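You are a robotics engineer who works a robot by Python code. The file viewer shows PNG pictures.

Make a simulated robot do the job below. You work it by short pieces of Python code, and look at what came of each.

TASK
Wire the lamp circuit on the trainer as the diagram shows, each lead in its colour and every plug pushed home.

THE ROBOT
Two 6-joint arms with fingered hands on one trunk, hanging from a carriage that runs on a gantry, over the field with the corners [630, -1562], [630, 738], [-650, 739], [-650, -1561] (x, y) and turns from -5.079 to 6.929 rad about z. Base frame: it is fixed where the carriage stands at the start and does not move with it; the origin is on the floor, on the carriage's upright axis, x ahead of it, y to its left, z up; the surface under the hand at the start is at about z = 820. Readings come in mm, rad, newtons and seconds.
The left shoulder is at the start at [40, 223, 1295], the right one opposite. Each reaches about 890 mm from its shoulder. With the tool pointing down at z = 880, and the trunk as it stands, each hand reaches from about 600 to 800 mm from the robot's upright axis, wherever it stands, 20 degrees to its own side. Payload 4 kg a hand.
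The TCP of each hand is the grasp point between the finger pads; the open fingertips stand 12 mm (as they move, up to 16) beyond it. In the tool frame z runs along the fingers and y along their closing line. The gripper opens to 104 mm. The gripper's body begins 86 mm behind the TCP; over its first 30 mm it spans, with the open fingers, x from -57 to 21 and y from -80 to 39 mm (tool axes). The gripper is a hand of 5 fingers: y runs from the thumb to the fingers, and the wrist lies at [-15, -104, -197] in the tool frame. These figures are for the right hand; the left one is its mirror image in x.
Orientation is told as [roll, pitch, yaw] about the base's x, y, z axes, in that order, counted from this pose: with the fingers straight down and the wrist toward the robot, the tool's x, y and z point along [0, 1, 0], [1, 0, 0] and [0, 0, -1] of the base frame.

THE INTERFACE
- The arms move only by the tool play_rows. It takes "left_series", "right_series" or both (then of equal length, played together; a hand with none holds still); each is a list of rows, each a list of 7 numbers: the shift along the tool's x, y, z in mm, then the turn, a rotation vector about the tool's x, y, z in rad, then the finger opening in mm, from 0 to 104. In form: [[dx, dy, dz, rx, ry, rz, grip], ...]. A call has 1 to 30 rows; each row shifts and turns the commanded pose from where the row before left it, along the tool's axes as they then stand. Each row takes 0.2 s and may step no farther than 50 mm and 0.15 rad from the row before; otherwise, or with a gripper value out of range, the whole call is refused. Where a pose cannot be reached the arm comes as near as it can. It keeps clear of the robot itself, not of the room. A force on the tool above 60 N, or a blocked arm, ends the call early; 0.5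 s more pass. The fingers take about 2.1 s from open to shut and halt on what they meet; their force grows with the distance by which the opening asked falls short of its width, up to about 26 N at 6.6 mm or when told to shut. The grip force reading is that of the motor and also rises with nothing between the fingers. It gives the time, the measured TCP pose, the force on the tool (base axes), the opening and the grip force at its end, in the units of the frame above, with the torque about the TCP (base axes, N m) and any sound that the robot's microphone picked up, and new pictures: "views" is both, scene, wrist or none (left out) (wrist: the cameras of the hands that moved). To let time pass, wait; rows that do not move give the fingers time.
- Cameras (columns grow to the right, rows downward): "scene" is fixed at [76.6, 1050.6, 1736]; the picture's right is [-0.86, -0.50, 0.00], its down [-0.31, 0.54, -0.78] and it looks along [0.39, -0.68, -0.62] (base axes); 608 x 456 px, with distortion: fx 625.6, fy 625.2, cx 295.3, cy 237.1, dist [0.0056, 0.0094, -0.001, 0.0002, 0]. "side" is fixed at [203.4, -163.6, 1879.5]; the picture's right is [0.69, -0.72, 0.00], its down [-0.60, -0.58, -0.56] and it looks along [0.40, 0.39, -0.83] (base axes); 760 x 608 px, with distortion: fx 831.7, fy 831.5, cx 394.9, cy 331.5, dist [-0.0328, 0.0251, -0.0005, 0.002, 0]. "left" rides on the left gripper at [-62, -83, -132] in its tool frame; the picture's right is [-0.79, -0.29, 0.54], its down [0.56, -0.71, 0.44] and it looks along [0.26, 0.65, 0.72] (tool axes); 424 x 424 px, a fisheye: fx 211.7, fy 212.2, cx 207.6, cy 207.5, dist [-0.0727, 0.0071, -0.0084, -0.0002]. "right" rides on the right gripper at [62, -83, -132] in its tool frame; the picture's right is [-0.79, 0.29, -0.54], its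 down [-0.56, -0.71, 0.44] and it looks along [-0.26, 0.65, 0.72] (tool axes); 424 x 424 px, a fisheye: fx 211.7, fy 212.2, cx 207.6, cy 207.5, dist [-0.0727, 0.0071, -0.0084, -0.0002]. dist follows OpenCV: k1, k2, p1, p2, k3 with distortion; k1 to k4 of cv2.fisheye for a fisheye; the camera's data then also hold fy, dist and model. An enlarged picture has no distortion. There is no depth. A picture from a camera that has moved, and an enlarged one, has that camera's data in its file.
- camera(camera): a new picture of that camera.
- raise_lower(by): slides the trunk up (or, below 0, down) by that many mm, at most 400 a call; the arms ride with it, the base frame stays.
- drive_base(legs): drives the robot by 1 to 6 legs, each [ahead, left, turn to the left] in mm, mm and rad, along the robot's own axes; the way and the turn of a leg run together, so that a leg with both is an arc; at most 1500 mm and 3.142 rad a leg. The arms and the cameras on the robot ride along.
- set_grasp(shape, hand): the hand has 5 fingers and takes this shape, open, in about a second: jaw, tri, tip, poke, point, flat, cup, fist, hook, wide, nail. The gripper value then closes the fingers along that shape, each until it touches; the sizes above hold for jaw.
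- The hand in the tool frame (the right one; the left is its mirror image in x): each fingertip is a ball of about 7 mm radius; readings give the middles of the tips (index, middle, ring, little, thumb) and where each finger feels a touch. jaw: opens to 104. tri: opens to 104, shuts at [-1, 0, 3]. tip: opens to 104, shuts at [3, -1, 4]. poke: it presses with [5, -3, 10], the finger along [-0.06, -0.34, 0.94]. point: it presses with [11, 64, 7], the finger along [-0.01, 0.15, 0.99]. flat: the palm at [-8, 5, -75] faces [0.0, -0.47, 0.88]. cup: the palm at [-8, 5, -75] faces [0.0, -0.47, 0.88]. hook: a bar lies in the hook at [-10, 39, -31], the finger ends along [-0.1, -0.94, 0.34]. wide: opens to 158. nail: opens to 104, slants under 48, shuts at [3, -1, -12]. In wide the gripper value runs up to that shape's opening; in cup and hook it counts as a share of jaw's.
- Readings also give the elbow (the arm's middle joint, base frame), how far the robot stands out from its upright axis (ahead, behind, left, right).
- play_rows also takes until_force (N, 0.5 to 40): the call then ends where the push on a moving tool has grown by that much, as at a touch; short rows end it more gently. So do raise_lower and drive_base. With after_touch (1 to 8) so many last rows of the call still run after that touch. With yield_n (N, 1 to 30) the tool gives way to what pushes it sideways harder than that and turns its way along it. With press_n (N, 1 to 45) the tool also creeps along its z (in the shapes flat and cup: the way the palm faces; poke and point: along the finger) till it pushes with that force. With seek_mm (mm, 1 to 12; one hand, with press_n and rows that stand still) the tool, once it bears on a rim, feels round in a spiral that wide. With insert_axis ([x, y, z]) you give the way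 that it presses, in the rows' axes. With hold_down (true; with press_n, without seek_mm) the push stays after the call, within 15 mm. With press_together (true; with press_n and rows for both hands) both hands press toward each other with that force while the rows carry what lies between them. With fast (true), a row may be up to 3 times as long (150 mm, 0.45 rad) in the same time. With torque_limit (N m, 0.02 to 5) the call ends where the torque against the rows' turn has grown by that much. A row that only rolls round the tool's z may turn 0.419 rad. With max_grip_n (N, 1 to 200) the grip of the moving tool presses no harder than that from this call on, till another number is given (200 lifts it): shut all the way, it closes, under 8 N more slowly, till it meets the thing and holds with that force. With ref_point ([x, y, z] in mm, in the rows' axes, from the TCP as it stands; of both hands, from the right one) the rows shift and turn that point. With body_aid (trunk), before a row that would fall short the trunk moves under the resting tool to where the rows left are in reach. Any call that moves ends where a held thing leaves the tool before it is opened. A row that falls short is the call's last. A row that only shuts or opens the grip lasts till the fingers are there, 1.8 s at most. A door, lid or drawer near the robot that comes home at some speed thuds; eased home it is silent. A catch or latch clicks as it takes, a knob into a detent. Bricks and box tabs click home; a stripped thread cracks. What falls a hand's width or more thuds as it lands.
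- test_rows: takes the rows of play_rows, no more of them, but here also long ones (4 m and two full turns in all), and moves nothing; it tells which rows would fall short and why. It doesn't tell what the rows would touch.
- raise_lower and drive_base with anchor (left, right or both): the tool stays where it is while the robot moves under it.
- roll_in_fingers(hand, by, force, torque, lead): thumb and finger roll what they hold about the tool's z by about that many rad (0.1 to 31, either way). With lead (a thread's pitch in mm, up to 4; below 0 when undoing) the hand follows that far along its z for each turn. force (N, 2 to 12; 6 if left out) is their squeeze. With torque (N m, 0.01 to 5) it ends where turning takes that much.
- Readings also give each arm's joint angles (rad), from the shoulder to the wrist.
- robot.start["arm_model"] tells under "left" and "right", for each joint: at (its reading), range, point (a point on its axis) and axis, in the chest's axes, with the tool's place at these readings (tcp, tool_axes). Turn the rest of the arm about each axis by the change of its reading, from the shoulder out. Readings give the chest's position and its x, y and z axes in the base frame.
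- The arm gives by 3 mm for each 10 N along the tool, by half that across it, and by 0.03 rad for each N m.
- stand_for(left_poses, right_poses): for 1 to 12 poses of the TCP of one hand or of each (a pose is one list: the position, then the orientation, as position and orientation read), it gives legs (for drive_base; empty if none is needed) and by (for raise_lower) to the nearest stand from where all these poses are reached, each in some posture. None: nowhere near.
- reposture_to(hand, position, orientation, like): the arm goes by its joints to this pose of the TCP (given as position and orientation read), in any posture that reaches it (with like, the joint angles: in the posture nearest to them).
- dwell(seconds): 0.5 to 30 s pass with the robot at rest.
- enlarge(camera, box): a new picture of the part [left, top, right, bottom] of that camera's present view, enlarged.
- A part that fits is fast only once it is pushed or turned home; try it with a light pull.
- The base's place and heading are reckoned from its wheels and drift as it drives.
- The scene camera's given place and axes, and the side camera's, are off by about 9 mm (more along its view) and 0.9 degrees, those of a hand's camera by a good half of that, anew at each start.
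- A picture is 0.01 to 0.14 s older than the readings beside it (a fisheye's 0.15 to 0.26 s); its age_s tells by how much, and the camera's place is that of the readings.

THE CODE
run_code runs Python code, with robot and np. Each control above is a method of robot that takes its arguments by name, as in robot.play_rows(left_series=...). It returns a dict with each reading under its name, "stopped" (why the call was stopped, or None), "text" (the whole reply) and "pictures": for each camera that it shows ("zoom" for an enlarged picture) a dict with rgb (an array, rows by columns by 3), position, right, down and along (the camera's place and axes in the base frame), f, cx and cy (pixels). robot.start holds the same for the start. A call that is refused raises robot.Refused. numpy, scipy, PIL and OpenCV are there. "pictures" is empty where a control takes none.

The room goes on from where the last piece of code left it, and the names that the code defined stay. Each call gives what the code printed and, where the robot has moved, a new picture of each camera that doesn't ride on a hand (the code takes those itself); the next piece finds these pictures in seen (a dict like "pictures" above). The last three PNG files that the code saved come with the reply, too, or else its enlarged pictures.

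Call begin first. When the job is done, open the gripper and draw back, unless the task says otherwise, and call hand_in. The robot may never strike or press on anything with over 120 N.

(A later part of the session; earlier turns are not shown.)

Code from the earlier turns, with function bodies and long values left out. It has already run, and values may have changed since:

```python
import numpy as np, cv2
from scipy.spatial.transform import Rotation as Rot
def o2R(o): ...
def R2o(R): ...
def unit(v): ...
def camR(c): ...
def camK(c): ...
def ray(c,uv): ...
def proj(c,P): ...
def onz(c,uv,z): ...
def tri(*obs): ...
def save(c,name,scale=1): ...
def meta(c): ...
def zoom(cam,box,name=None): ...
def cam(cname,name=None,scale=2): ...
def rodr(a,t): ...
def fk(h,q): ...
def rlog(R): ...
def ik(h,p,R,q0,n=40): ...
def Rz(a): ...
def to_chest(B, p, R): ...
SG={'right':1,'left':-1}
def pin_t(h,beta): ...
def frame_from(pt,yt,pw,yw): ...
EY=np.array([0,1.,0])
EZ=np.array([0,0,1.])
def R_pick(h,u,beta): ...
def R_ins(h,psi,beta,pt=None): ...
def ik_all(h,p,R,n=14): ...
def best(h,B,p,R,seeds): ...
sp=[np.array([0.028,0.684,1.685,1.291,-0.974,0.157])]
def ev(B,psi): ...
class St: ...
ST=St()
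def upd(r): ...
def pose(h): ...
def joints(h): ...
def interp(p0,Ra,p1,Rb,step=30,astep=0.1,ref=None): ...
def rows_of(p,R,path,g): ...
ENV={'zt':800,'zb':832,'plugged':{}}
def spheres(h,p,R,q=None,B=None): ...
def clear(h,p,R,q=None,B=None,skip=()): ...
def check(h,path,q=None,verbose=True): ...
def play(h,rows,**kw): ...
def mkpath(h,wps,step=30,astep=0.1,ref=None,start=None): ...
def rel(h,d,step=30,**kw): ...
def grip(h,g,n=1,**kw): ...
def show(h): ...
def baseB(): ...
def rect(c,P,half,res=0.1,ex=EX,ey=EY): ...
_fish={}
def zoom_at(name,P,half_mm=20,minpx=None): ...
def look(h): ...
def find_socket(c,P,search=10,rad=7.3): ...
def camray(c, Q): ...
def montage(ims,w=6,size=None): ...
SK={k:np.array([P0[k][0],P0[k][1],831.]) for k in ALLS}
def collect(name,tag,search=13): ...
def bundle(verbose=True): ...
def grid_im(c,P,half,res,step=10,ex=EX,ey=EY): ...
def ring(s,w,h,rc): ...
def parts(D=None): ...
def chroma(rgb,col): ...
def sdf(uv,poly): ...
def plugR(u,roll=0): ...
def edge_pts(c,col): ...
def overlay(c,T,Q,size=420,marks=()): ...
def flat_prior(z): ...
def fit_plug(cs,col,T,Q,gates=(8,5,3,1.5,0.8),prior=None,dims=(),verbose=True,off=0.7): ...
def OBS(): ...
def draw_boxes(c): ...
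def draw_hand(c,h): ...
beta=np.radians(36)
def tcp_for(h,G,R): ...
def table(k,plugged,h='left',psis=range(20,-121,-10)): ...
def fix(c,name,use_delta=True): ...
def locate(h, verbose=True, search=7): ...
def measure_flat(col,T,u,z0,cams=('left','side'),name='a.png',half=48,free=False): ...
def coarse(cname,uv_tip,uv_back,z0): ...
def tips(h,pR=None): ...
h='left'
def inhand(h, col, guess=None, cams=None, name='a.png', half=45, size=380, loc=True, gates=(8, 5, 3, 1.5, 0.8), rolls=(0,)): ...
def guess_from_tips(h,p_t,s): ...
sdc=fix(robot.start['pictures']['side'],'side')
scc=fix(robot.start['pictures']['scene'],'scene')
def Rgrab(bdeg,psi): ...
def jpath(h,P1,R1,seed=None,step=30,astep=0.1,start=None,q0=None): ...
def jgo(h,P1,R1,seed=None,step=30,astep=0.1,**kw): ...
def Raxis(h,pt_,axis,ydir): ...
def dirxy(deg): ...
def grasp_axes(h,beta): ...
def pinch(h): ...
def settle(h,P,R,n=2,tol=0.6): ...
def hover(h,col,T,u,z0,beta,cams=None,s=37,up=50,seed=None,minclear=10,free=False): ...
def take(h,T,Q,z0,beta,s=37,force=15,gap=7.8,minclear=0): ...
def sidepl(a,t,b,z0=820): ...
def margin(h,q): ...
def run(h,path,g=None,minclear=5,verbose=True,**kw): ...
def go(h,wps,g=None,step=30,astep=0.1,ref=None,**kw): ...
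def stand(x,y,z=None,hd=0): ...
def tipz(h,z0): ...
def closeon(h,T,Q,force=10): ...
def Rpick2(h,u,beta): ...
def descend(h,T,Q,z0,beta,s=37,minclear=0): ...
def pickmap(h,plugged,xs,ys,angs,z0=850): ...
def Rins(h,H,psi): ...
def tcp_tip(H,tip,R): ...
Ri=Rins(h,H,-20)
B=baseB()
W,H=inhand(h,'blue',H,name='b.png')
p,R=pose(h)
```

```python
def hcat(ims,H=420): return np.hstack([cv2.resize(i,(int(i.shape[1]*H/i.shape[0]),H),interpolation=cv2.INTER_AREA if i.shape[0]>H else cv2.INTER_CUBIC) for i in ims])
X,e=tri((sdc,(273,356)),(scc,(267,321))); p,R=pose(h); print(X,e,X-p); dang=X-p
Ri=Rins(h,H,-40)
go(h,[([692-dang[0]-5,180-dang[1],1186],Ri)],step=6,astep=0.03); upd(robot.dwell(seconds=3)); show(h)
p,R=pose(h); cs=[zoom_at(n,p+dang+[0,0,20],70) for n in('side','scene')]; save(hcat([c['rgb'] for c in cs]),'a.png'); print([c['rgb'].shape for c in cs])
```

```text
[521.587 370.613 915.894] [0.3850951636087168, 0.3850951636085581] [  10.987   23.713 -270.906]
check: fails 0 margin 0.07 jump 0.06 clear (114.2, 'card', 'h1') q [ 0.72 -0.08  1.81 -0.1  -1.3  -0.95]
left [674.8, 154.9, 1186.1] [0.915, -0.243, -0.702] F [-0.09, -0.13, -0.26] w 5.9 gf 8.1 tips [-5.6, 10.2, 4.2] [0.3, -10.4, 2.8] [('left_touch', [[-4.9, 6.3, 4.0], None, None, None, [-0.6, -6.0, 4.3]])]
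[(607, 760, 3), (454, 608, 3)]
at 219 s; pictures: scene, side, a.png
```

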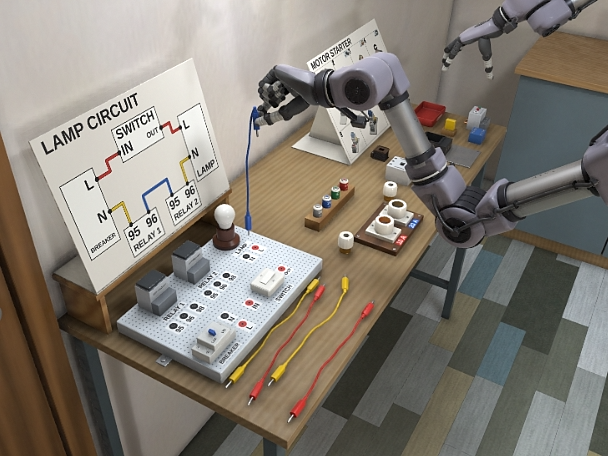

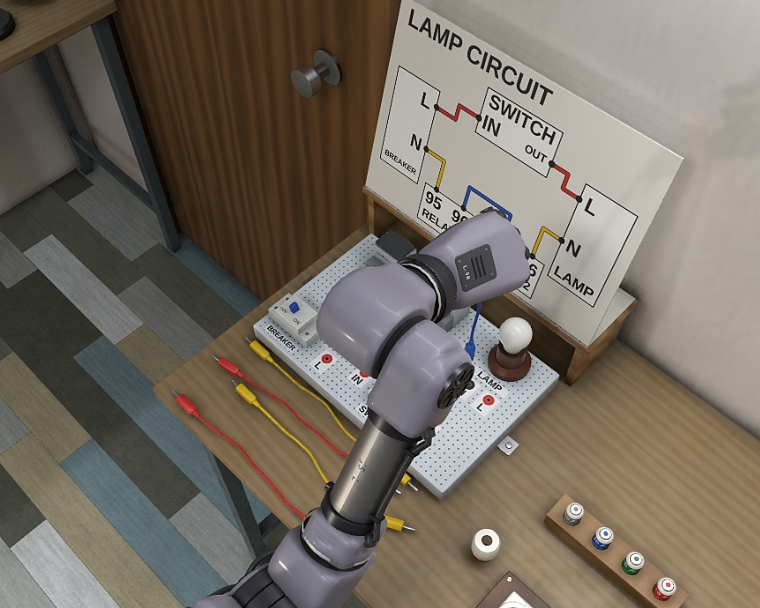

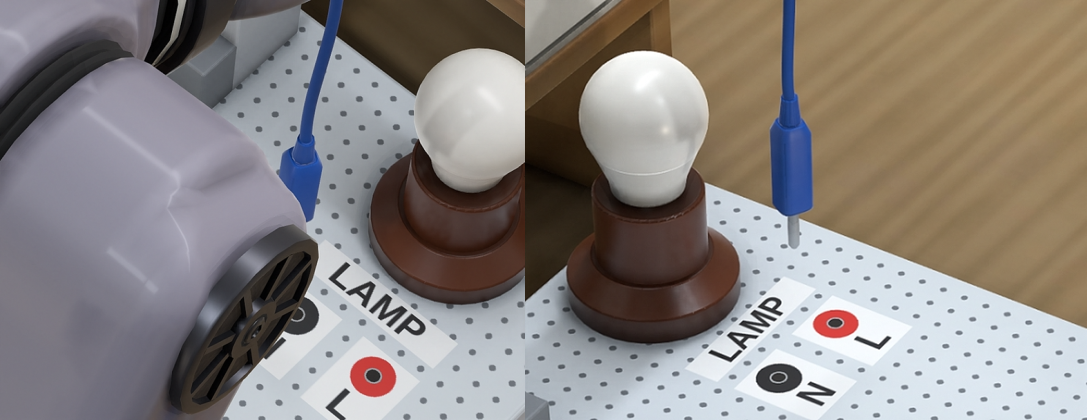

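```python
X,e=tri((cs[0],np.array([306,141])*607/420),(cs[1],np.array([790-525,99])*454/420)); print(X,e); p,R=pose(h); dang=X-[0,0,62]-p; print(dang)
p0=np.array([690,188,850])-dang
wp=[(p0+[0,0,30],R),(p0+[0,1,0],R)]+[(p0+[-3*np.sin(t),62*np.sin(t)+3,62*(np.cos(t)-1)-2],R) for t in np.radians([25,45,65,85])]
go(h,wp,step=5); show(h)
p,R=pose(h); Pt=tcp_tip(H,SK['R1_96']+[0,0,45],R)
go(h,[(p+[3,50,-15],R),([Pt[0],Pt[1]-25,p[2]-55],R),(Pt+[0,0,50],R),(Pt,R)],step=7); upd(robot.dwell(seconds=1)); show(h)
W,H2=inhand(h,'blue',H,name='b.png',cams=(h,'scene'),size=500)
save(zoom('scene',[130,220,290,350]),'a.png'); save(_fish[h],'c.png',1.5)
```

```text
[695.336 172.192 973.582] [0.16937141967691355, 0.1693714196771706]
[  20.536   17.292 -274.518]
check: fails 0 margin 0.08 jump 0.02 clear (116.2, 'card', 'h1') q [ 0.46  0.18  1.77  0.12 -0.99 -0.87]
left [667.6, 235.5, 1065.8] [0.915, -0.243, -0.702] F [0.2, 0.0, 0.6] w 5.9 gf 8.6 tips [-5.6, 10.2, 4.2] [0.3, -10.4, 2.8] [('left_touch', [[-5.0, 5.6, 3.6], None, None, None, [-0.6, -6.3, 3.9]])]
check: fails 0 margin 0.35 jump 0.03 clear (42.8, 'relay1', 'h0') q [ 0.5   0.45  1.2   0.64 -0.51 -1.21]
left [699.8, 385.2, 938.1] [0.915, -0.243, -0.702] F [0.11, -0.3, -0.01] w 6.3 gf 7.9 tips [-5.6, 10.2, 4.2] [0.3, -10.4, 2.8] [('left_touch', [[-4.7, 6.3, 4.1], None, None, None, [0.5, -4.2, 5.0]])]
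locate n 10 cost 4.8 tcp err [ 1.3  0.3 -1. ] rot [ 0.7 -0.9  0.2]
fit tip [701.8 387.6 897.8] axis [-0.059 -0.025 -0.998] n [86, 98] rms [0.29, 0.27] off [-0.  0. -0.  0.] 
in tool: tip [-28.8 -10.3  24.8] axis [-0.798 -0.269  0.54 ] grip at s=35.1 off axis 3.0 world tip [701.8 387.6 897.8] [-0.059 -0.025 -0.998]
at 235 s; pictures: scene, side, b.png, a.png, c.png
```

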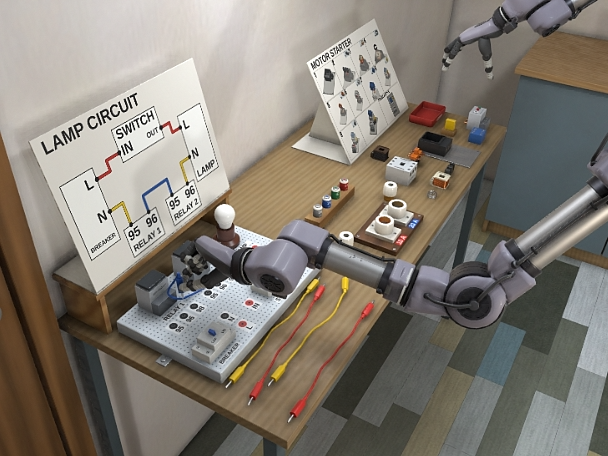

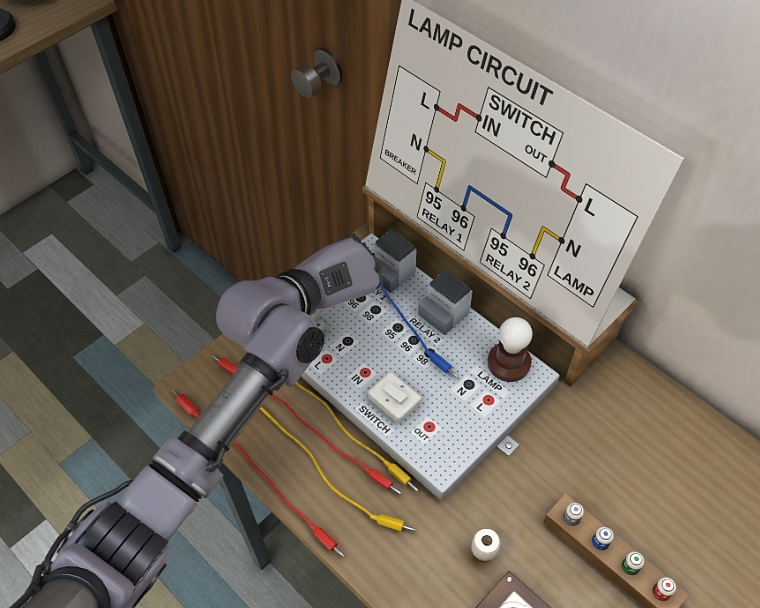

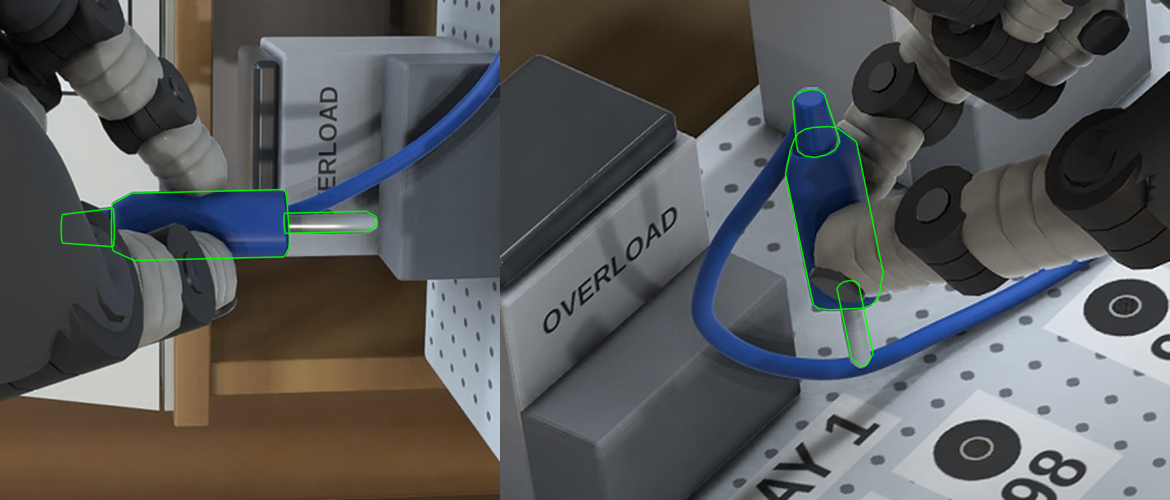

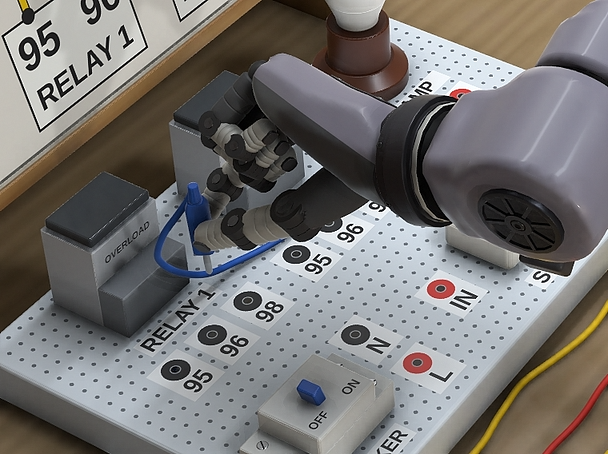

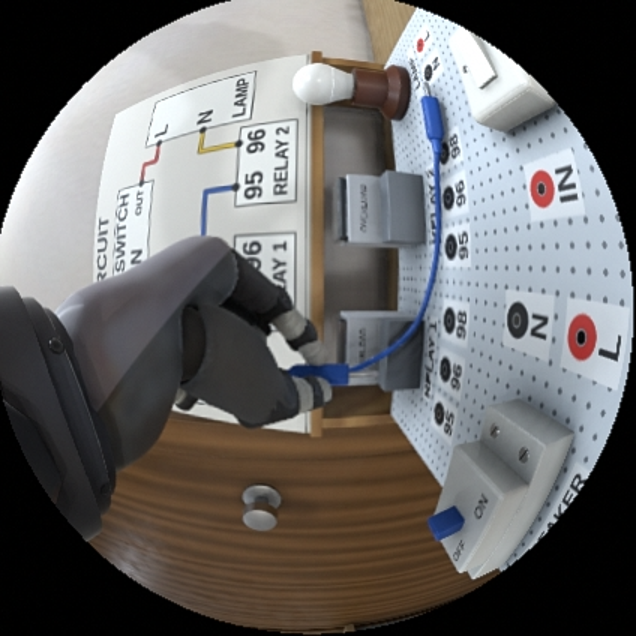

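```python
lib14=r'''
def correct(h,W,target,step=6,rot=True,minclear=0,verbose=False):
    # turn about the pin tip till the plug is upright and shift the tip to target
    p,R=pose(h); T,Q=W; a=Q[:,0]; w=np.cross(a,-EZ) if rot else np.zeros(3); A=Rot.from_rotvec(w).as_matrix(); Trep=T-ST.err
    P=Trep+(np.array(target)-T)+A@(p-Trep)
    return go(h,[(P,A@R)],step=step,astep=0.03,minclear=minclear,verbose=verbose)
def report(W,k):
    T,Q=W; print('>> tip-socket',np.round(T-SK[k],1),'tilt deg',np.round(np.degrees(Q[:2,0]),1))
def final_view(h,W,k,cams,name='b.png',half=32,size=450):
    C=W[0]+[0,0,14]; save(hcat([overlay(zoom_at(n,C,half),*W,size,marks=[SK[k],[W[0][0],W[0][1],850]]) for n in cams],size),name)
'''
open('lib14.py','w').write(lib14); exec(lib14)
k='R1_96'; H=H2
correct(h,W,SK[k]+[0,0,15],verbose=True); upd(robot.dwell(seconds=0.5))
W,H=inhand(h,'blue',H,name=None,cams=(h,'scene')); report(W,k)
correct(h,W,SK[k]+[0,0,4],step=3,verbose=True); upd(robot.dwell(seconds=0.5))
W,H=inhand(h,'blue',H,name=None,cams=(h,'scene')); report(W,k)
final_view(h,W,k,(h,'scene'),size=550)
p,R=pose(h); print(clear(h,p-[0,0,22],R,joints(h),baseB())[:4])
```

```text
check: fails 0 margin 0.58 jump 0.04 clear (25.4, 'breaker', 'h10') q [ 0.48  0.43  1.12  0.76 -0.37 -1.38]
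STOPPED: stopped in row 6 (left hand): the held thing left the tool; the commanded pose is now the measured one
locate n 9 cost 1.9 tcp err [ 0.4 -0.7 -0.5] rot [ 1.9 -0.2  1. ]
fit tip [687.1 397.2 876. ] axis [-0.273  0.28  -0.92 ] n [0, 17] rms [None, 0.42] off [-0.  0. -0.  0.] 
in tool: tip [-26.7 -27.5  20.3] axis [-0.62  -0.618  0.484] grip at s=42.5 off axis 0.2 world tip [687.1 397.2 876. ] [-0.273  0.28  -0.92 ]
>> tip-socket [-17.3   7.7  25.8] tilt deg [-15.6  16.1]
check: fails 0 margin 0.56 jump 0.17 clear (5.4, 'board', 'h28') q [ 0.54  0.56  0.86  2.22 -0.37 -2.44]
locate n 6 cost 1.5 tcp err [0.8 1.  0.1] rot [ 2.7 -0.2  0. ]
fit tip [727.2 413.8 868.8] axis [ 0.673  0.52  -0.526] n [0, 52] rms [None, 0.22] off [ 0.  -0.   0.1  0.1] 
in tool: tip [  0.4 -17.8  39.5] axis [ 0.089 -0.174  0.981] grip at s=42.9 off axis 9.9 world tip [727.2 413.8 868.8] [ 0.673  0.52  -0.526]
>> tip-socket [22.8 24.3 18.7] tilt deg [38.6 29.8]
[(-11.4, 'board', 'h28'), (-0.3, 'breakerb', 'h11'), (2.6, 'breaker', 'h27'), (12.2, 'table', 'h28')]
at 241 s; pictures: scene, side, b.png
```

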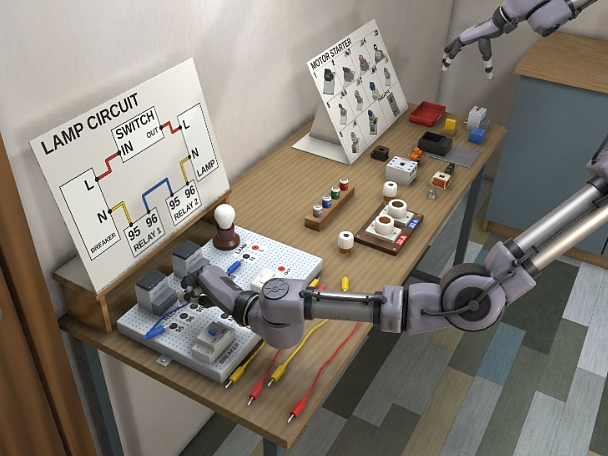

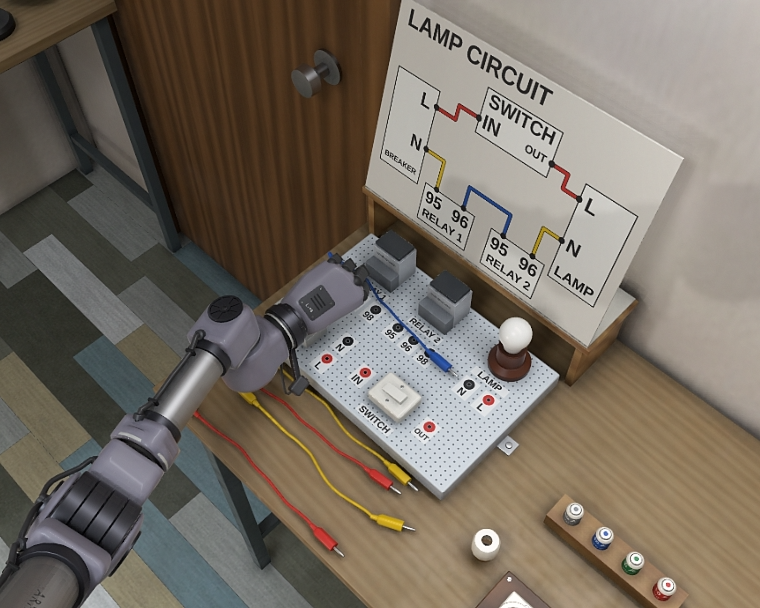

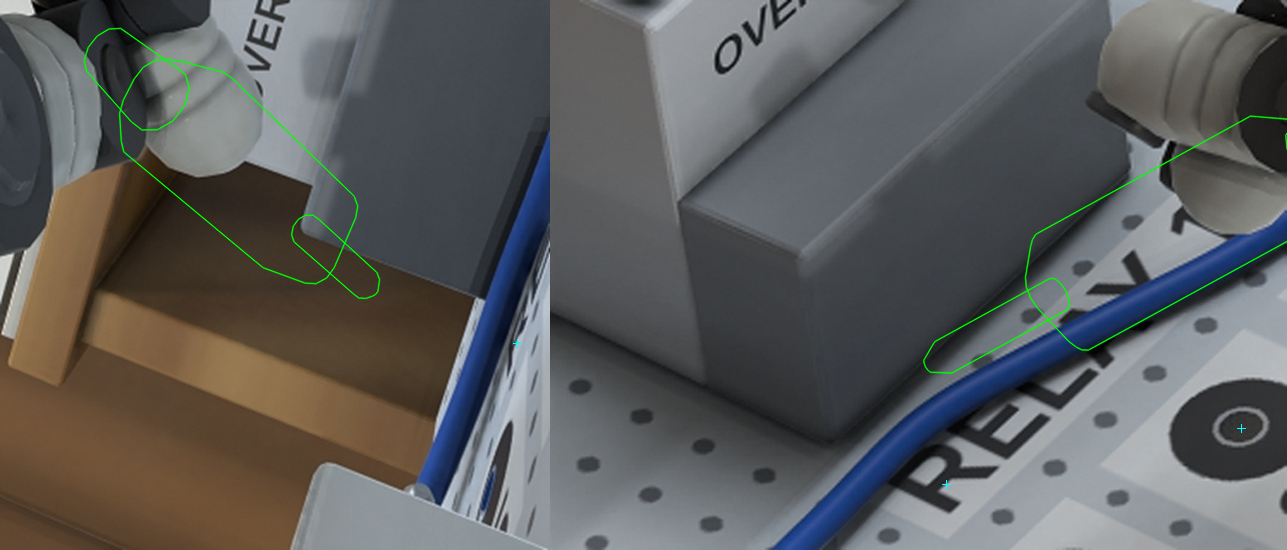

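```python
class Lost(Exception): pass
def upd(r):
    ST.r=r
    for k_ in r:
        if 'sound' in k_ or 'heard' in k_: print(k_,r[k_])
    if r.get('stopped'):
        print('STOPPED:',r['stopped'])
        if 'left the tool' in r['stopped'] and not getattr(ST,'allow_loss',False): raise Lost()
    return r
show(h); p,R=pose(h)
go(h,[(p+[-10,-5,90],R)],step=10,minclear=0); grip(h,26)
jgo(h,[500,420,1030],R_pick(h,-EY,np.radians(20)),seed=[0.2,0.9,1.7,1.1,-1.2,0.2])
save(zoom('side',[240,220,570,510]),'a.png'); save(zoom('scene',[110,200,330,390]),'b.png')
```

```text
left [705.9, 388.9, 898.5] [0.909, -0.658, -0.691] F [-0.17, 0.04, 0.04] w 0.0 gf 17.9 tips [-4.8, -7.1, -1.4] [3.2, 5.3, -0.8] []
check: fails 0 margin 0.68 jump 0.15 clear (14.3, 'board', 'h28') q [ 0.4   0.55  1.33  1.08 -0.25 -1.23]
check: fails 0 margin 0.75 jump 0.10 clear (68.4, 'lever', 'h7') q [ 0.22  1.2   1.56  1.51 -1.13  0.07]
at 248 s; pictures: scene, side, a.png, b.png
```

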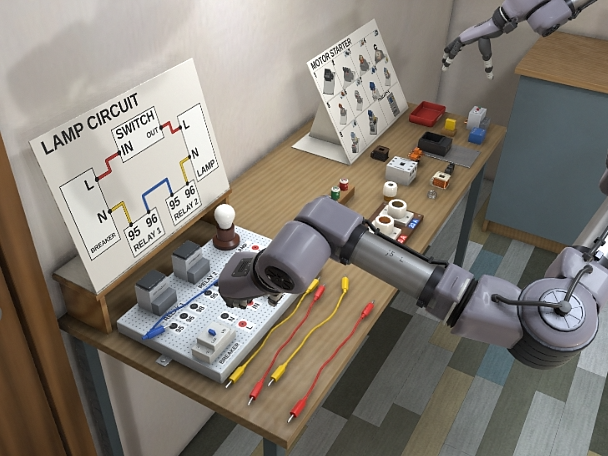

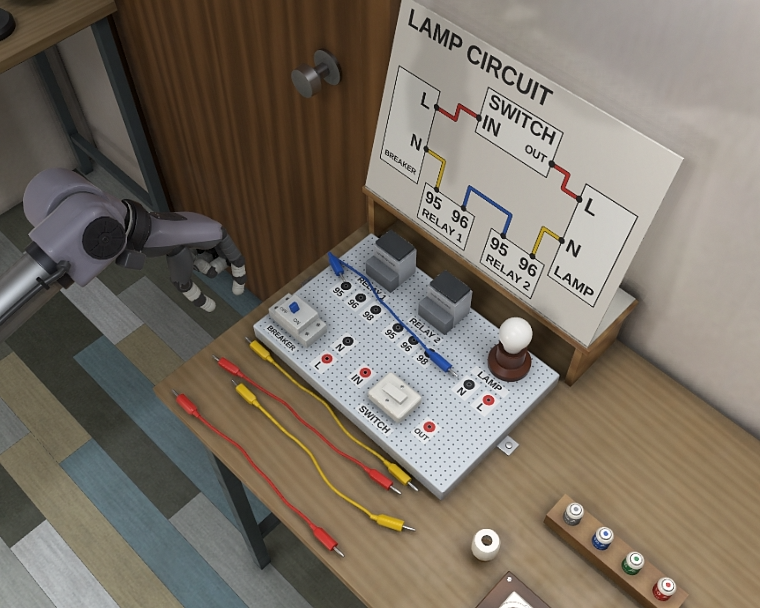

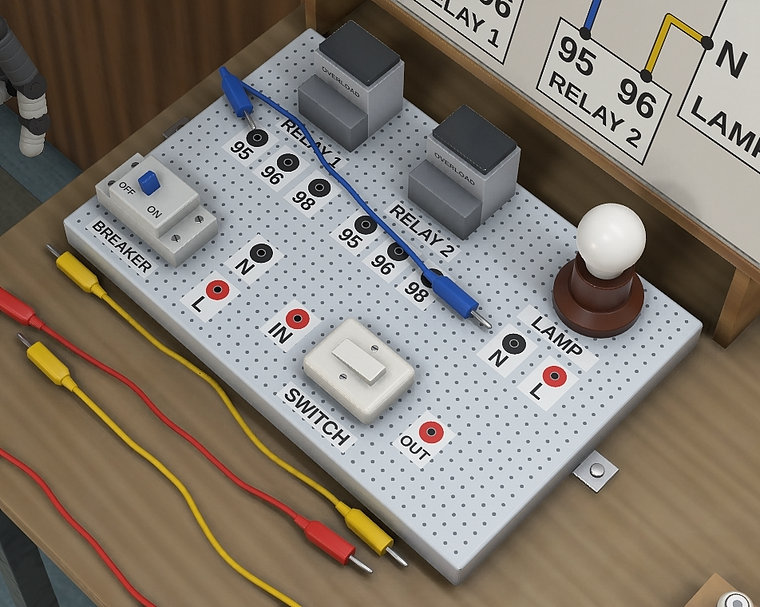

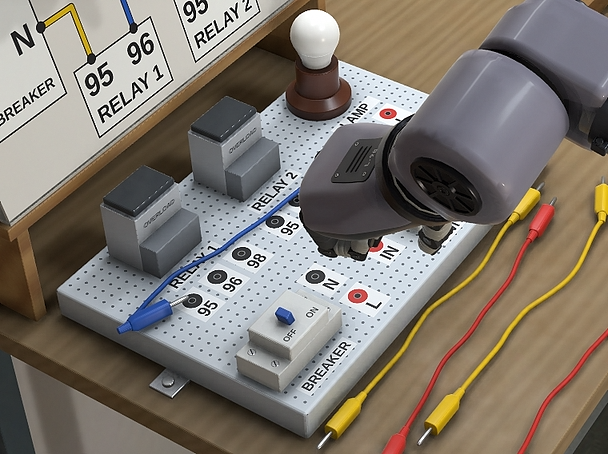

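```python
def contacts(h,H):
    f=np.array(ST.r[h+'_fingertips']); tc=ST.r.get(h+'_touch') or [None]*5; s=''
    for i,n in((0,'index'),(4,'thumb')):
        s+=' %s c%s t%s'%(n,np.round(H[1].T@(f[i]-H[0]),1),None if tc[i] is None else np.round(H[1].T@(np.array(tc[i])-H[0]),1))
    print('plug frame:',s,'gf',ST.r[h+'_finger_force'])
print(H2[1].T@(np.array([-5.6,10.2,4.2])-H2[0]),H2[1].T@(np.array([0.3,-10.4,2.8])-H2[0]))
a=fix(zoom('side',[160,320,470,600]),'side')
T,u=sidepl(a,(606,460),(508,431)); print(T,u)
stand(-10,-200,1280)
T,Q=hover(h,'yellow',T,u,820,beta,cams=(h,'side','scene'))
descend(h,T,Q,820,beta)
r=play(h,[[0,0,0,0,0,0,26]]*6,press_n=7,insert_axis=[float(x) for x in pose(h)[1].T@-EZ]); show(h); print(tipz(h,820))
look(h); save(hcat([overlay(zoom_at(n,T-33*Q[:,0],35),T,Q,420) for n in(h,'side','scene')]),'b.png')
```

```text
[-35.1    12.127   0.485] [-35.03   -8.927   4.707]
[502.494  78.763 826.   ] [ 0.453 -0.892  0.   ]
stand [ -10.1   -198.8     -0.003 1282.1  ]
check: fails 0 margin 0.37 jump 0.14 clear (49.8, 'table', 'h0') q [-0.09  0.36  2.05  0.26 -1.2   1.17]
locate n 9 cost 2.0 tcp err [-1.  -0.4 -1.6] rot [ 0.3  1.4 -1.8]
fit tip [502.   84.5 826.1] axis [ 0.427 -0.904 -0.001] n [86, 145, 21] rms [0.27, 0.23, 0.43] off [ 0.2  0.  -0.1 -0.  -0.  -0. ] 
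check: fails 0 margin 0.46 jump 0.04 clear (11.0, 'table', 'h0') q [-0.08  0.31  1.93  0.26 -1.1   1.08]
clear at grasp [(6.2, 'table', 'h21'), (38.8, 'board', 'h3')]
  tips z [ 7.8 12.1] xy err [-0.  -1.8] Fz -0.7 gf 0.1 touch None
  tips z [ 7.  11.3] xy err [-0.3 -0.1] Fz -0.3 gf 0.1 touch None
  tips z [ 6.9 11.2] xy err [-0.2 -0. ] Fz 0.5 gf 0.1 touch None
  tips z [ 6.8 10. ] xy err [ 1.7 -0.2] Fz 1.7 gf 0.1 touch [[-3.6, 19.3, 12.0], None, None, None, None]
left [488.7, 123.8, 831.5] [-0.612, 0.145, 0.707] F [-0.33, 0.38, 6.04] w 26.4 gf 0.2 tips [-6.6, 17.8, 3.7] [-0.4, -21.2, 2.9] [('left_touch', [[-3.6, 18.8, 12.3], None, None, None, None])]
[ 8.119 10.878]
at 260 s; pictures: scene, side, a.png, b.png
```

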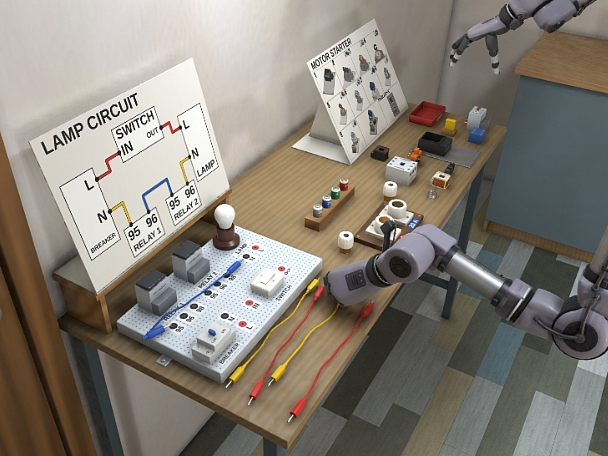

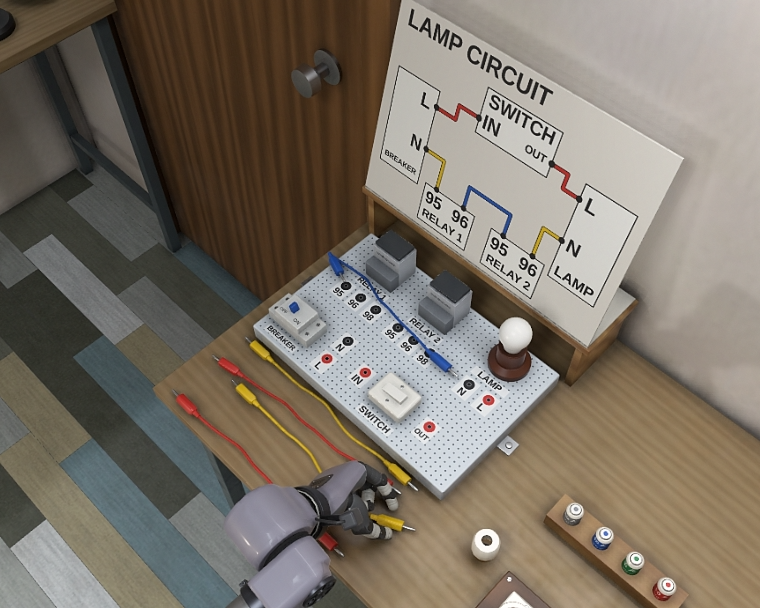

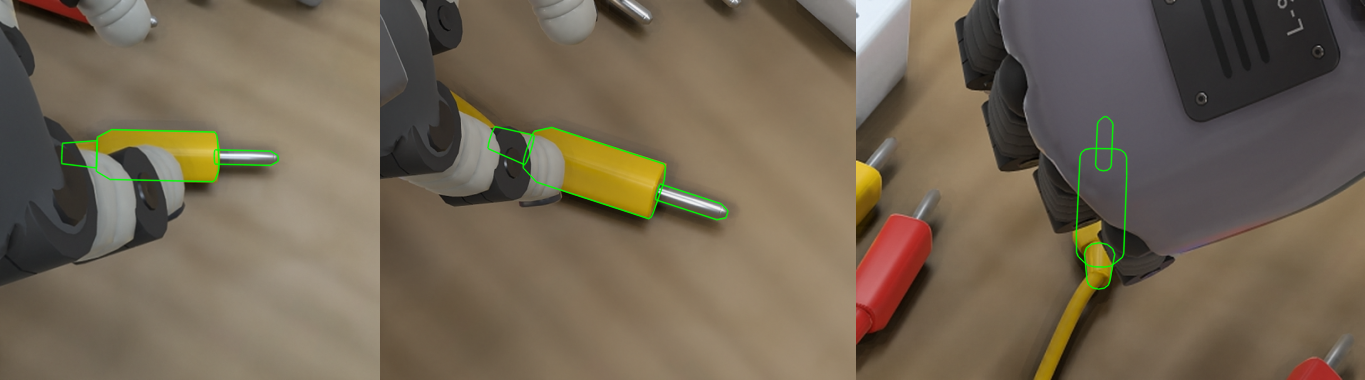

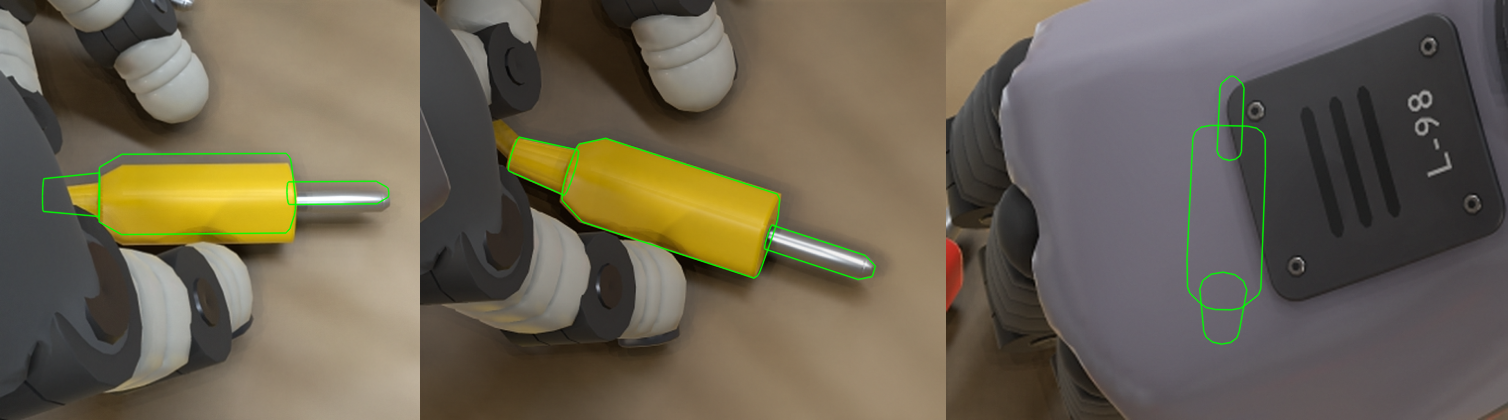

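```python
dn=[float(x) for x in pose(h)[1].T@-EZ]
r=play(h,[[0,0,0,0,0,0,0]]*6,press_n=7,insert_axis=dn,max_grip_n=10); show(h); print(tipz(h,820))
p,R=pose(h); H0=(R.T@(T-p-ST.err),R.T@Q)
rel(h,[0,0,10],step=2.5); show(h)
W,H=inhand(h,'yellow',H0,name='a.png',cams=(h,'side'),half=35,size=450); contacts(h,H)
upd(robot.dwell(seconds=20)); show(h)
W,H=inhand(h,'yellow',H,name='b.png',cams=(h,'side'),half=35,size=450); contacts(h,H)
```

```text
left [488.8, 122.1, 828.9] [-0.611, 0.155, 0.707] F [-0.03, -0.49, 6.9] w 12.6 gf 9.2 tips [-5.9, 7.9, 2.9] [0.6, -14.8, 1.8] [('left_touch', [[-4.3, 4.3, 4.2], None, None, None, [2.3, -10.0, 6.7]])]
[7.114 7.824]
left [486.3, 123.5, 836.0] [-0.606, 0.155, 0.707] F [-0.8, -0.2, 0.2] w 8.6 gf 4.9 tips [-5.9, 8.0, 4.2] [0.0, -13.1, 2.7] [('left_touch', [[-3.7, 4.1, 5.7], None, None, None, [0.1, -8.1, 5.4]])]
locate n 9 cost 3.3 tcp err [ 0.4  0.2 -0.3] rot [0.2 0.7 0.3]
fit tip [501.6  85.2 830.6] axis [ 0.425 -0.904 -0.041] n [109, 187] rms [0.23, 0.25] off [-0.2  0.2  0.2 -0.1] 
in tool: tip [-27.9 -12.8  28.1] axis [-0.746 -0.255  0.615] grip at s=36.4 off axis 3.3 world tip [501.6  85.2 830.6] [ 0.425 -0.904 -0.041]
plug frame:  index c[-36.4  11.8   4.5] t[-36.1   7.9   1.9] thumb c[-36.3  -9.9   1.7] t[-36.   -4.6  -0.4] gf 4.9
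left [486.3, 123.6, 836.0] [-0.606, 0.155, 0.707] F [-0.03, -0.01, -0.11] w 7.8 gf 4.6 tips [-5.9, 8.0, 4.2] [0.4, -11.9, 3.4] [('left_touch', [[-4.0, 3.6, 4.8], None, None, None, [-0.1, -6.5, 5.2]])]
locate n 9 cost 0.5 tcp err [ 0.5  0.3 -0.3] rot [0.6 0.6 0.5]
fit tip [502.7  85.5 830.7] axis [ 0.44  -0.898 -0.024] n [105, 187] rms [0.2, 0.25] off [-0.2  0.1  0.2 -0. ] 
in tool: tip [-28.6 -11.9  28.2] axis [-0.761 -0.242  0.602] grip at s=36.7 off axis 3.3 world tip [502.7  85.5 830.7] [ 0.44  -0.898 -0.024]
plug frame:  index c[-36.5  11.3   5. ] t[-36.5   6.8   3.2] thumb c[-37.   -9.2   1.3] t[-36.8  -3.6   0.3] gf 4.6
at 286 s; pictures: scene, side, a.png, b.png
```

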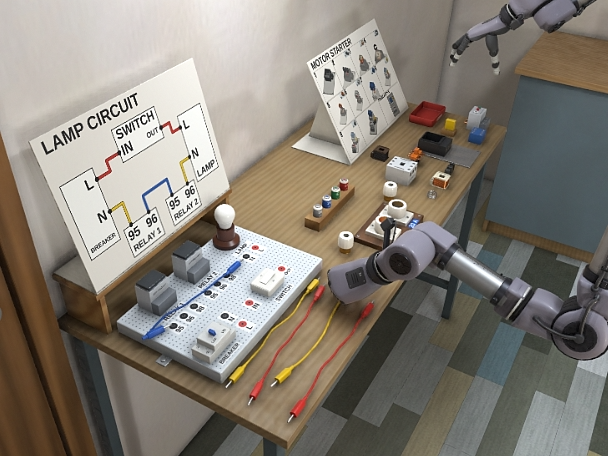

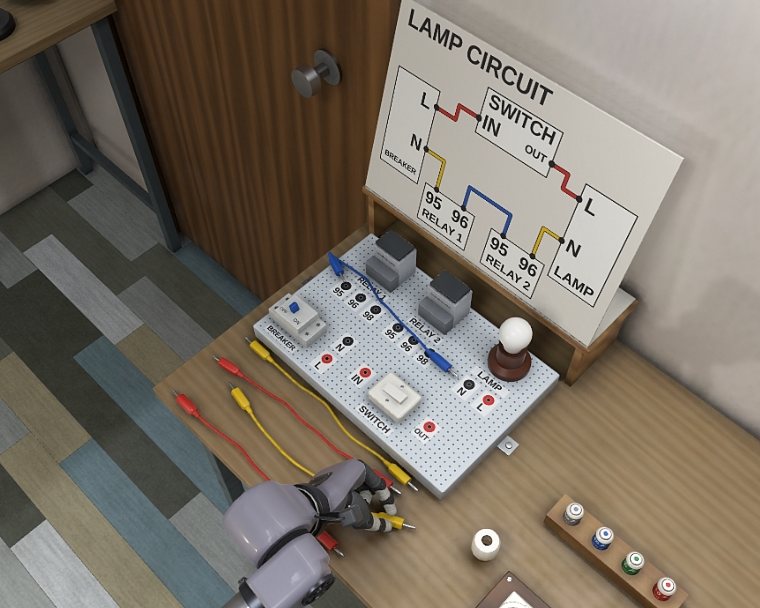

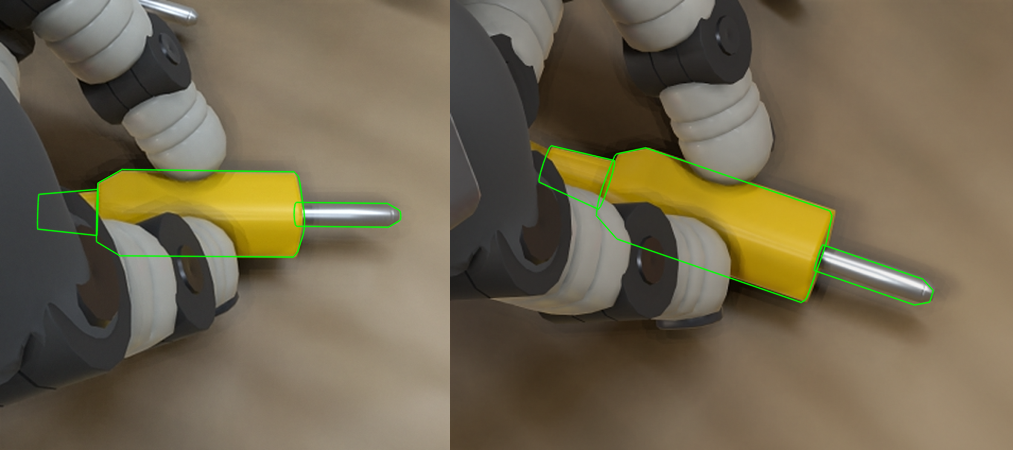

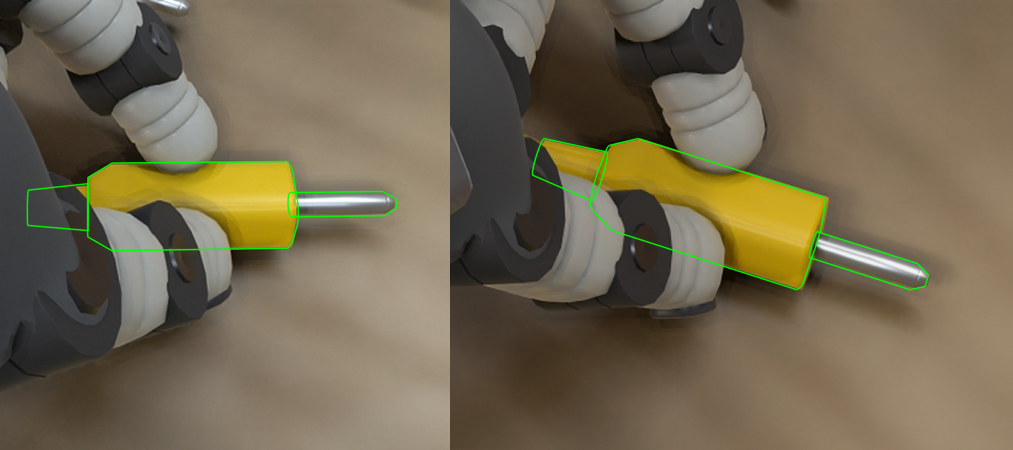

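```python
def release_flat(h,dz):
    ST.allow_loss=True; rel(h,[0,0,-dz],step=2.5); grip(h,26); ST.allow_loss=False; rel(h,[0,0,45],step=10)
release_flat(h,4)
jgo(h,[540,300,1000],R_pick(h,-EY,np.radians(30)))
stand(20,-20,1270)
a=fix(zoom('side',[240,220,570,510]),'side')
T,u=sidepl(a,(253,126),(222,69),850); print(T,u)
q=best(h,baseB(),T-37*u,Rpick2(h,u,beta),sp+[np.array([.4,.9,1.,1.8,-1.2,-.6])]); print(q)
T,Q=hover(h,'blue',T,u,850,beta,cams=(h,'side','scene'),free=True,seed=q)
```

```text
check: fails 0 margin 0.55 jump 0.15 clear (29.2, 'board', 'h1') q [ 0.4   0.95  1.46  1.41 -1.26  0.09]
stand [  21.1    -18.2     -0.003 1273.   ]
[706.886 428.184 856.   ] [-0.357 -0.934  0.   ]
None
Traceback (most recent call last):
  File "code53", line 10, in <module>
    T,Q=hover(h,'blue',T,u,850,beta,cams=(h,'side','scene'),free=True,seed=q)
        ~~~~~^^^^^^^^^^^^^^^^^^^^^^^^^^^^^^^^^^^^^^^^^^^^^^^^^^^^^^^^^^^^^^^^
AssertionError: no ik
at 295 s; pictures: scene, side, 883_zoom.png
```

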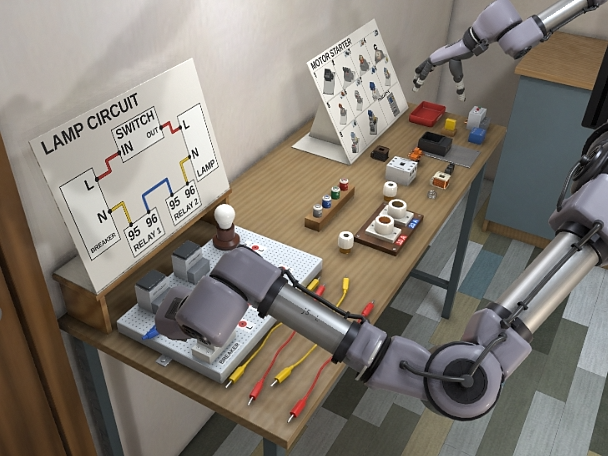

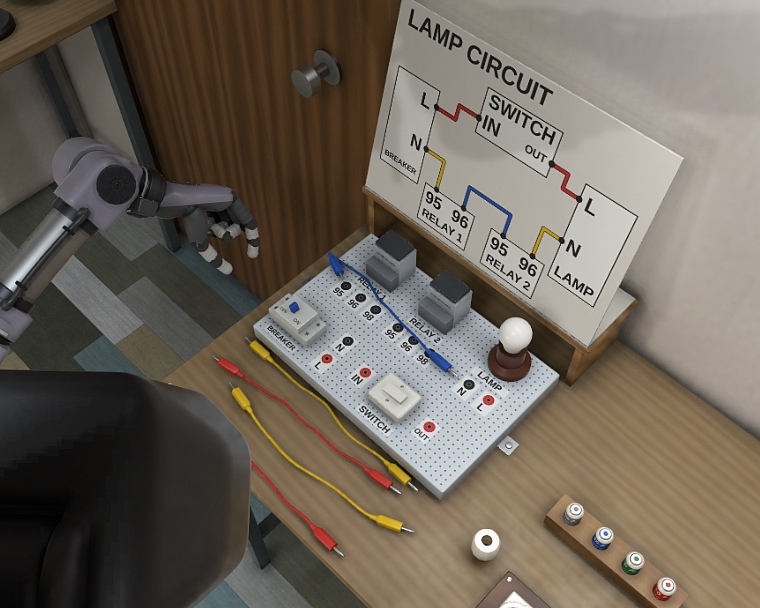

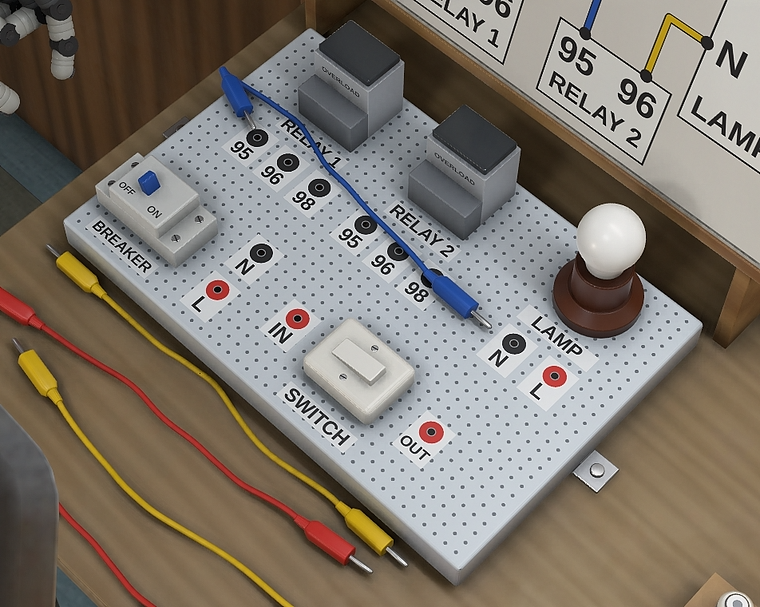

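```python
lib15=r'''
SEED={'pick':np.array([0.1,0.7,1.6,1.2,-1.0,0.2]),'ins':np.array([0.2,0.4,1.5,0.2,-0.8,-1.0])}
def quality(h,q): return min(margin(h,q),-q[4]-0.15,q[2]-0.5,1.9-q[1])
def chain(h,B,poses,seed=None):
    q=SEED['pick'] if seed is None else seed; out=[]
    for P,R in poses:
        q2,ok=ik(h,*to_chest(B,P,R),q,40)
        if not ok or q2[4]>0:
            for s in SEED.values():
                q2,ok=ik(h,*to_chest(B,P,R),s,40)
                if ok and q2[4]<0: break
        if not ok: return -1,out
        q=q2; out.append(q)
    return min(quality(h,q) for q in out),out
def find_stand(h,poses,xs=(-100,-40,20,80),ys=None,zs=(1220,1290,1360),hds=(0,),top=3):
    ym=np.mean([p[0][1] for p in poses]); ys=ys or [ym+SG[h]*d for d in(220,290,360,430,500)]; res=[]
    for hd in hds:
      for x in xs:
        for y in ys:
            for z in zs: s,o=chain(h,(x,y,hd,z),poses); res.append((round(float(s),2),(x,int(y),hd,z),o))
    res.sort(key=lambda r:-r[0]); print('now %.2f'%chain(h,baseB(),poses)[0],[r[:2] for r in res[:top]]); return res[0]
def Hnom(h,beta,s=37):
    pt,ce=grasp_axes(h,beta); return pinch(h)+s*pt,np.c_[pt,ce,np.cross(pt,ce)]
def ins_pose(h,H,k,psi,up):
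    R=Rins(h,H,psi); return tcp_tip(H,SK[k]+[0,0,up],R),R
def pick_pose(h,T,u,z0,beta,up=0):
    R=Rpick2(h,u,beta); return tcp_for(h,np.array([T[0],T[1],z0+9+up])-37*unit(u),R),R
'''
open('lib15.py','w').write(lib15); exec(lib15)
T,u=sidepl(a,(490,328),(427,271),850); print(T,u)
print(clear(h,*pick_pose(h,T,u,850,beta),skip=('h0','h7'))[:4])
Hn=Hnom(h,beta); print(Hn)
for psi in(-30,-40,-50,-60): print(psi,clear(h,*ins_pose(h,Hn,'R1_96',psi,-18))[:3])
res=find_stand(h,[pick_pose(h,T,u,850,beta),ins_pose(h,Hn,'R2_98',-40,240),ins_pose(h,Hn,'R1_96',-40,40),ins_pose(h,Hn,'R1_96',-40,-18)]); print(np.round(res[2],2))
```

```text
[699.357 189.315 856.   ] [-0.063 -0.998  0.   ]
[(-0.2, 'relay2s', 'h3'), (5.6, 'board', 'h21'), (12.3, 'relay2', 'h4'), (29.3, 'switch', 'h9')]
(array([-31.124, -11.81 ,  24.86 ]), array([[-0.768, -0.257, -0.586],
       [-0.265,  0.961, -0.075],
       [ 0.583,  0.098, -0.807]]))
-30 [(10.0, 'board', 'h7'), (11.8, 'relay1s', 'h1'), (17.5, 'breakerb', 'h10')]
-40 [(10.0, 'board', 'h7'), (12.4, 'breaker', 'h11'), (15.1, 'breakerb', 'h11')]
-50 [(4.0, 'breaker', 'h11'), (10.0, 'board', 'h7'), (14.2, 'breakerb', 'h11')]
-60 [(2.0, 'breaker', 'h11'), (10.0, 'board', 'h7'), (14.0, 'lever', 'h27')]
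now -0.01 [(0.34, (80, -116, 0, 1220)), (0.32, (20, -116, 0, 1220)), (0.31, (20, -186, 0, 1220))]
[[ 0.51  0.43  1.44  0.8  -1.33  0.43]
 [ 0.61  0.23  2.06  0.15 -1.41 -0.81]
 [ 0.18  0.63  1.71  0.45 -0.62 -0.74]
 [ 0.16  0.55  1.59  0.46 -0.49 -0.84]]
at 295 s; pictures: none, as the robot has not moved
```

```python
for ang in(-90,-80,-70,-60):
    uu=dirxy(ang); G=T-36*u; print(ang,clear(h,*pick_pose(h,G+37*uu,uu,850,beta),skip=('h0','h7'))[:4])
jgo(h,[520,400,1060],R_pick(h,-EY,np.radians(30)))
stand(30,-130,1230)
T,Q=hover(h,'blue',T,u,850,beta,cams=(h,'side','scene'))
```

```text
-90 [(-0.7, 'relay2s', 'h3'), (5.6, 'board', 'h21'), (14.3, 'relay2', 'h4'), (28.4, 'switch', 'h9')]
-80 [(-0.1, 'relay2s', 'h3'), (5.6, 'board', 'h21'), (17.7, 'relay2', 'h3'), (26.8, 'switch', 'h9')]
-70 [(5.1, 'relay2s', 'h3'), (5.6, 'board', 'h21'), (23.1, 'relay2', 'h3'), (24.0, 'switch', 'h20')]
-60 [(5.6, 'board', 'h21'), (11.3, 'relay2s', 'h3'), (12.2, 'switch', 'h20'), (29.3, 'relay2', 'h3')]
check: fails 0 margin 0.56 jump 0.13 clear (115.9, 'lever', 'h0') q [ 0.03  1.38  1.96  1.6  -0.88  0.5 ]
stand [  30.2   -132.5     -0.003 1231.1  ]
check: fails 0 margin 0.57 jump 0.14 clear (15.4, 'relay2', 'h3') q [ 0.75  0.42  1.15  0.79 -1.35  0.32]
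locate n 6 cost 1.3 tcp err [1.3 0.  0.2] rot [ 0.8 -1.4 -0.5]
fit tip [699.9 188.6 856.3] axis [-0.037 -0.999 -0.   ] n [93, 159, 111] rms [0.38, 0.21, 0.44] off [ 0.2 -0.1 -0.1 -0.1  0.  -0.1]
at 302 s; pictures: scene, side, a.png
```

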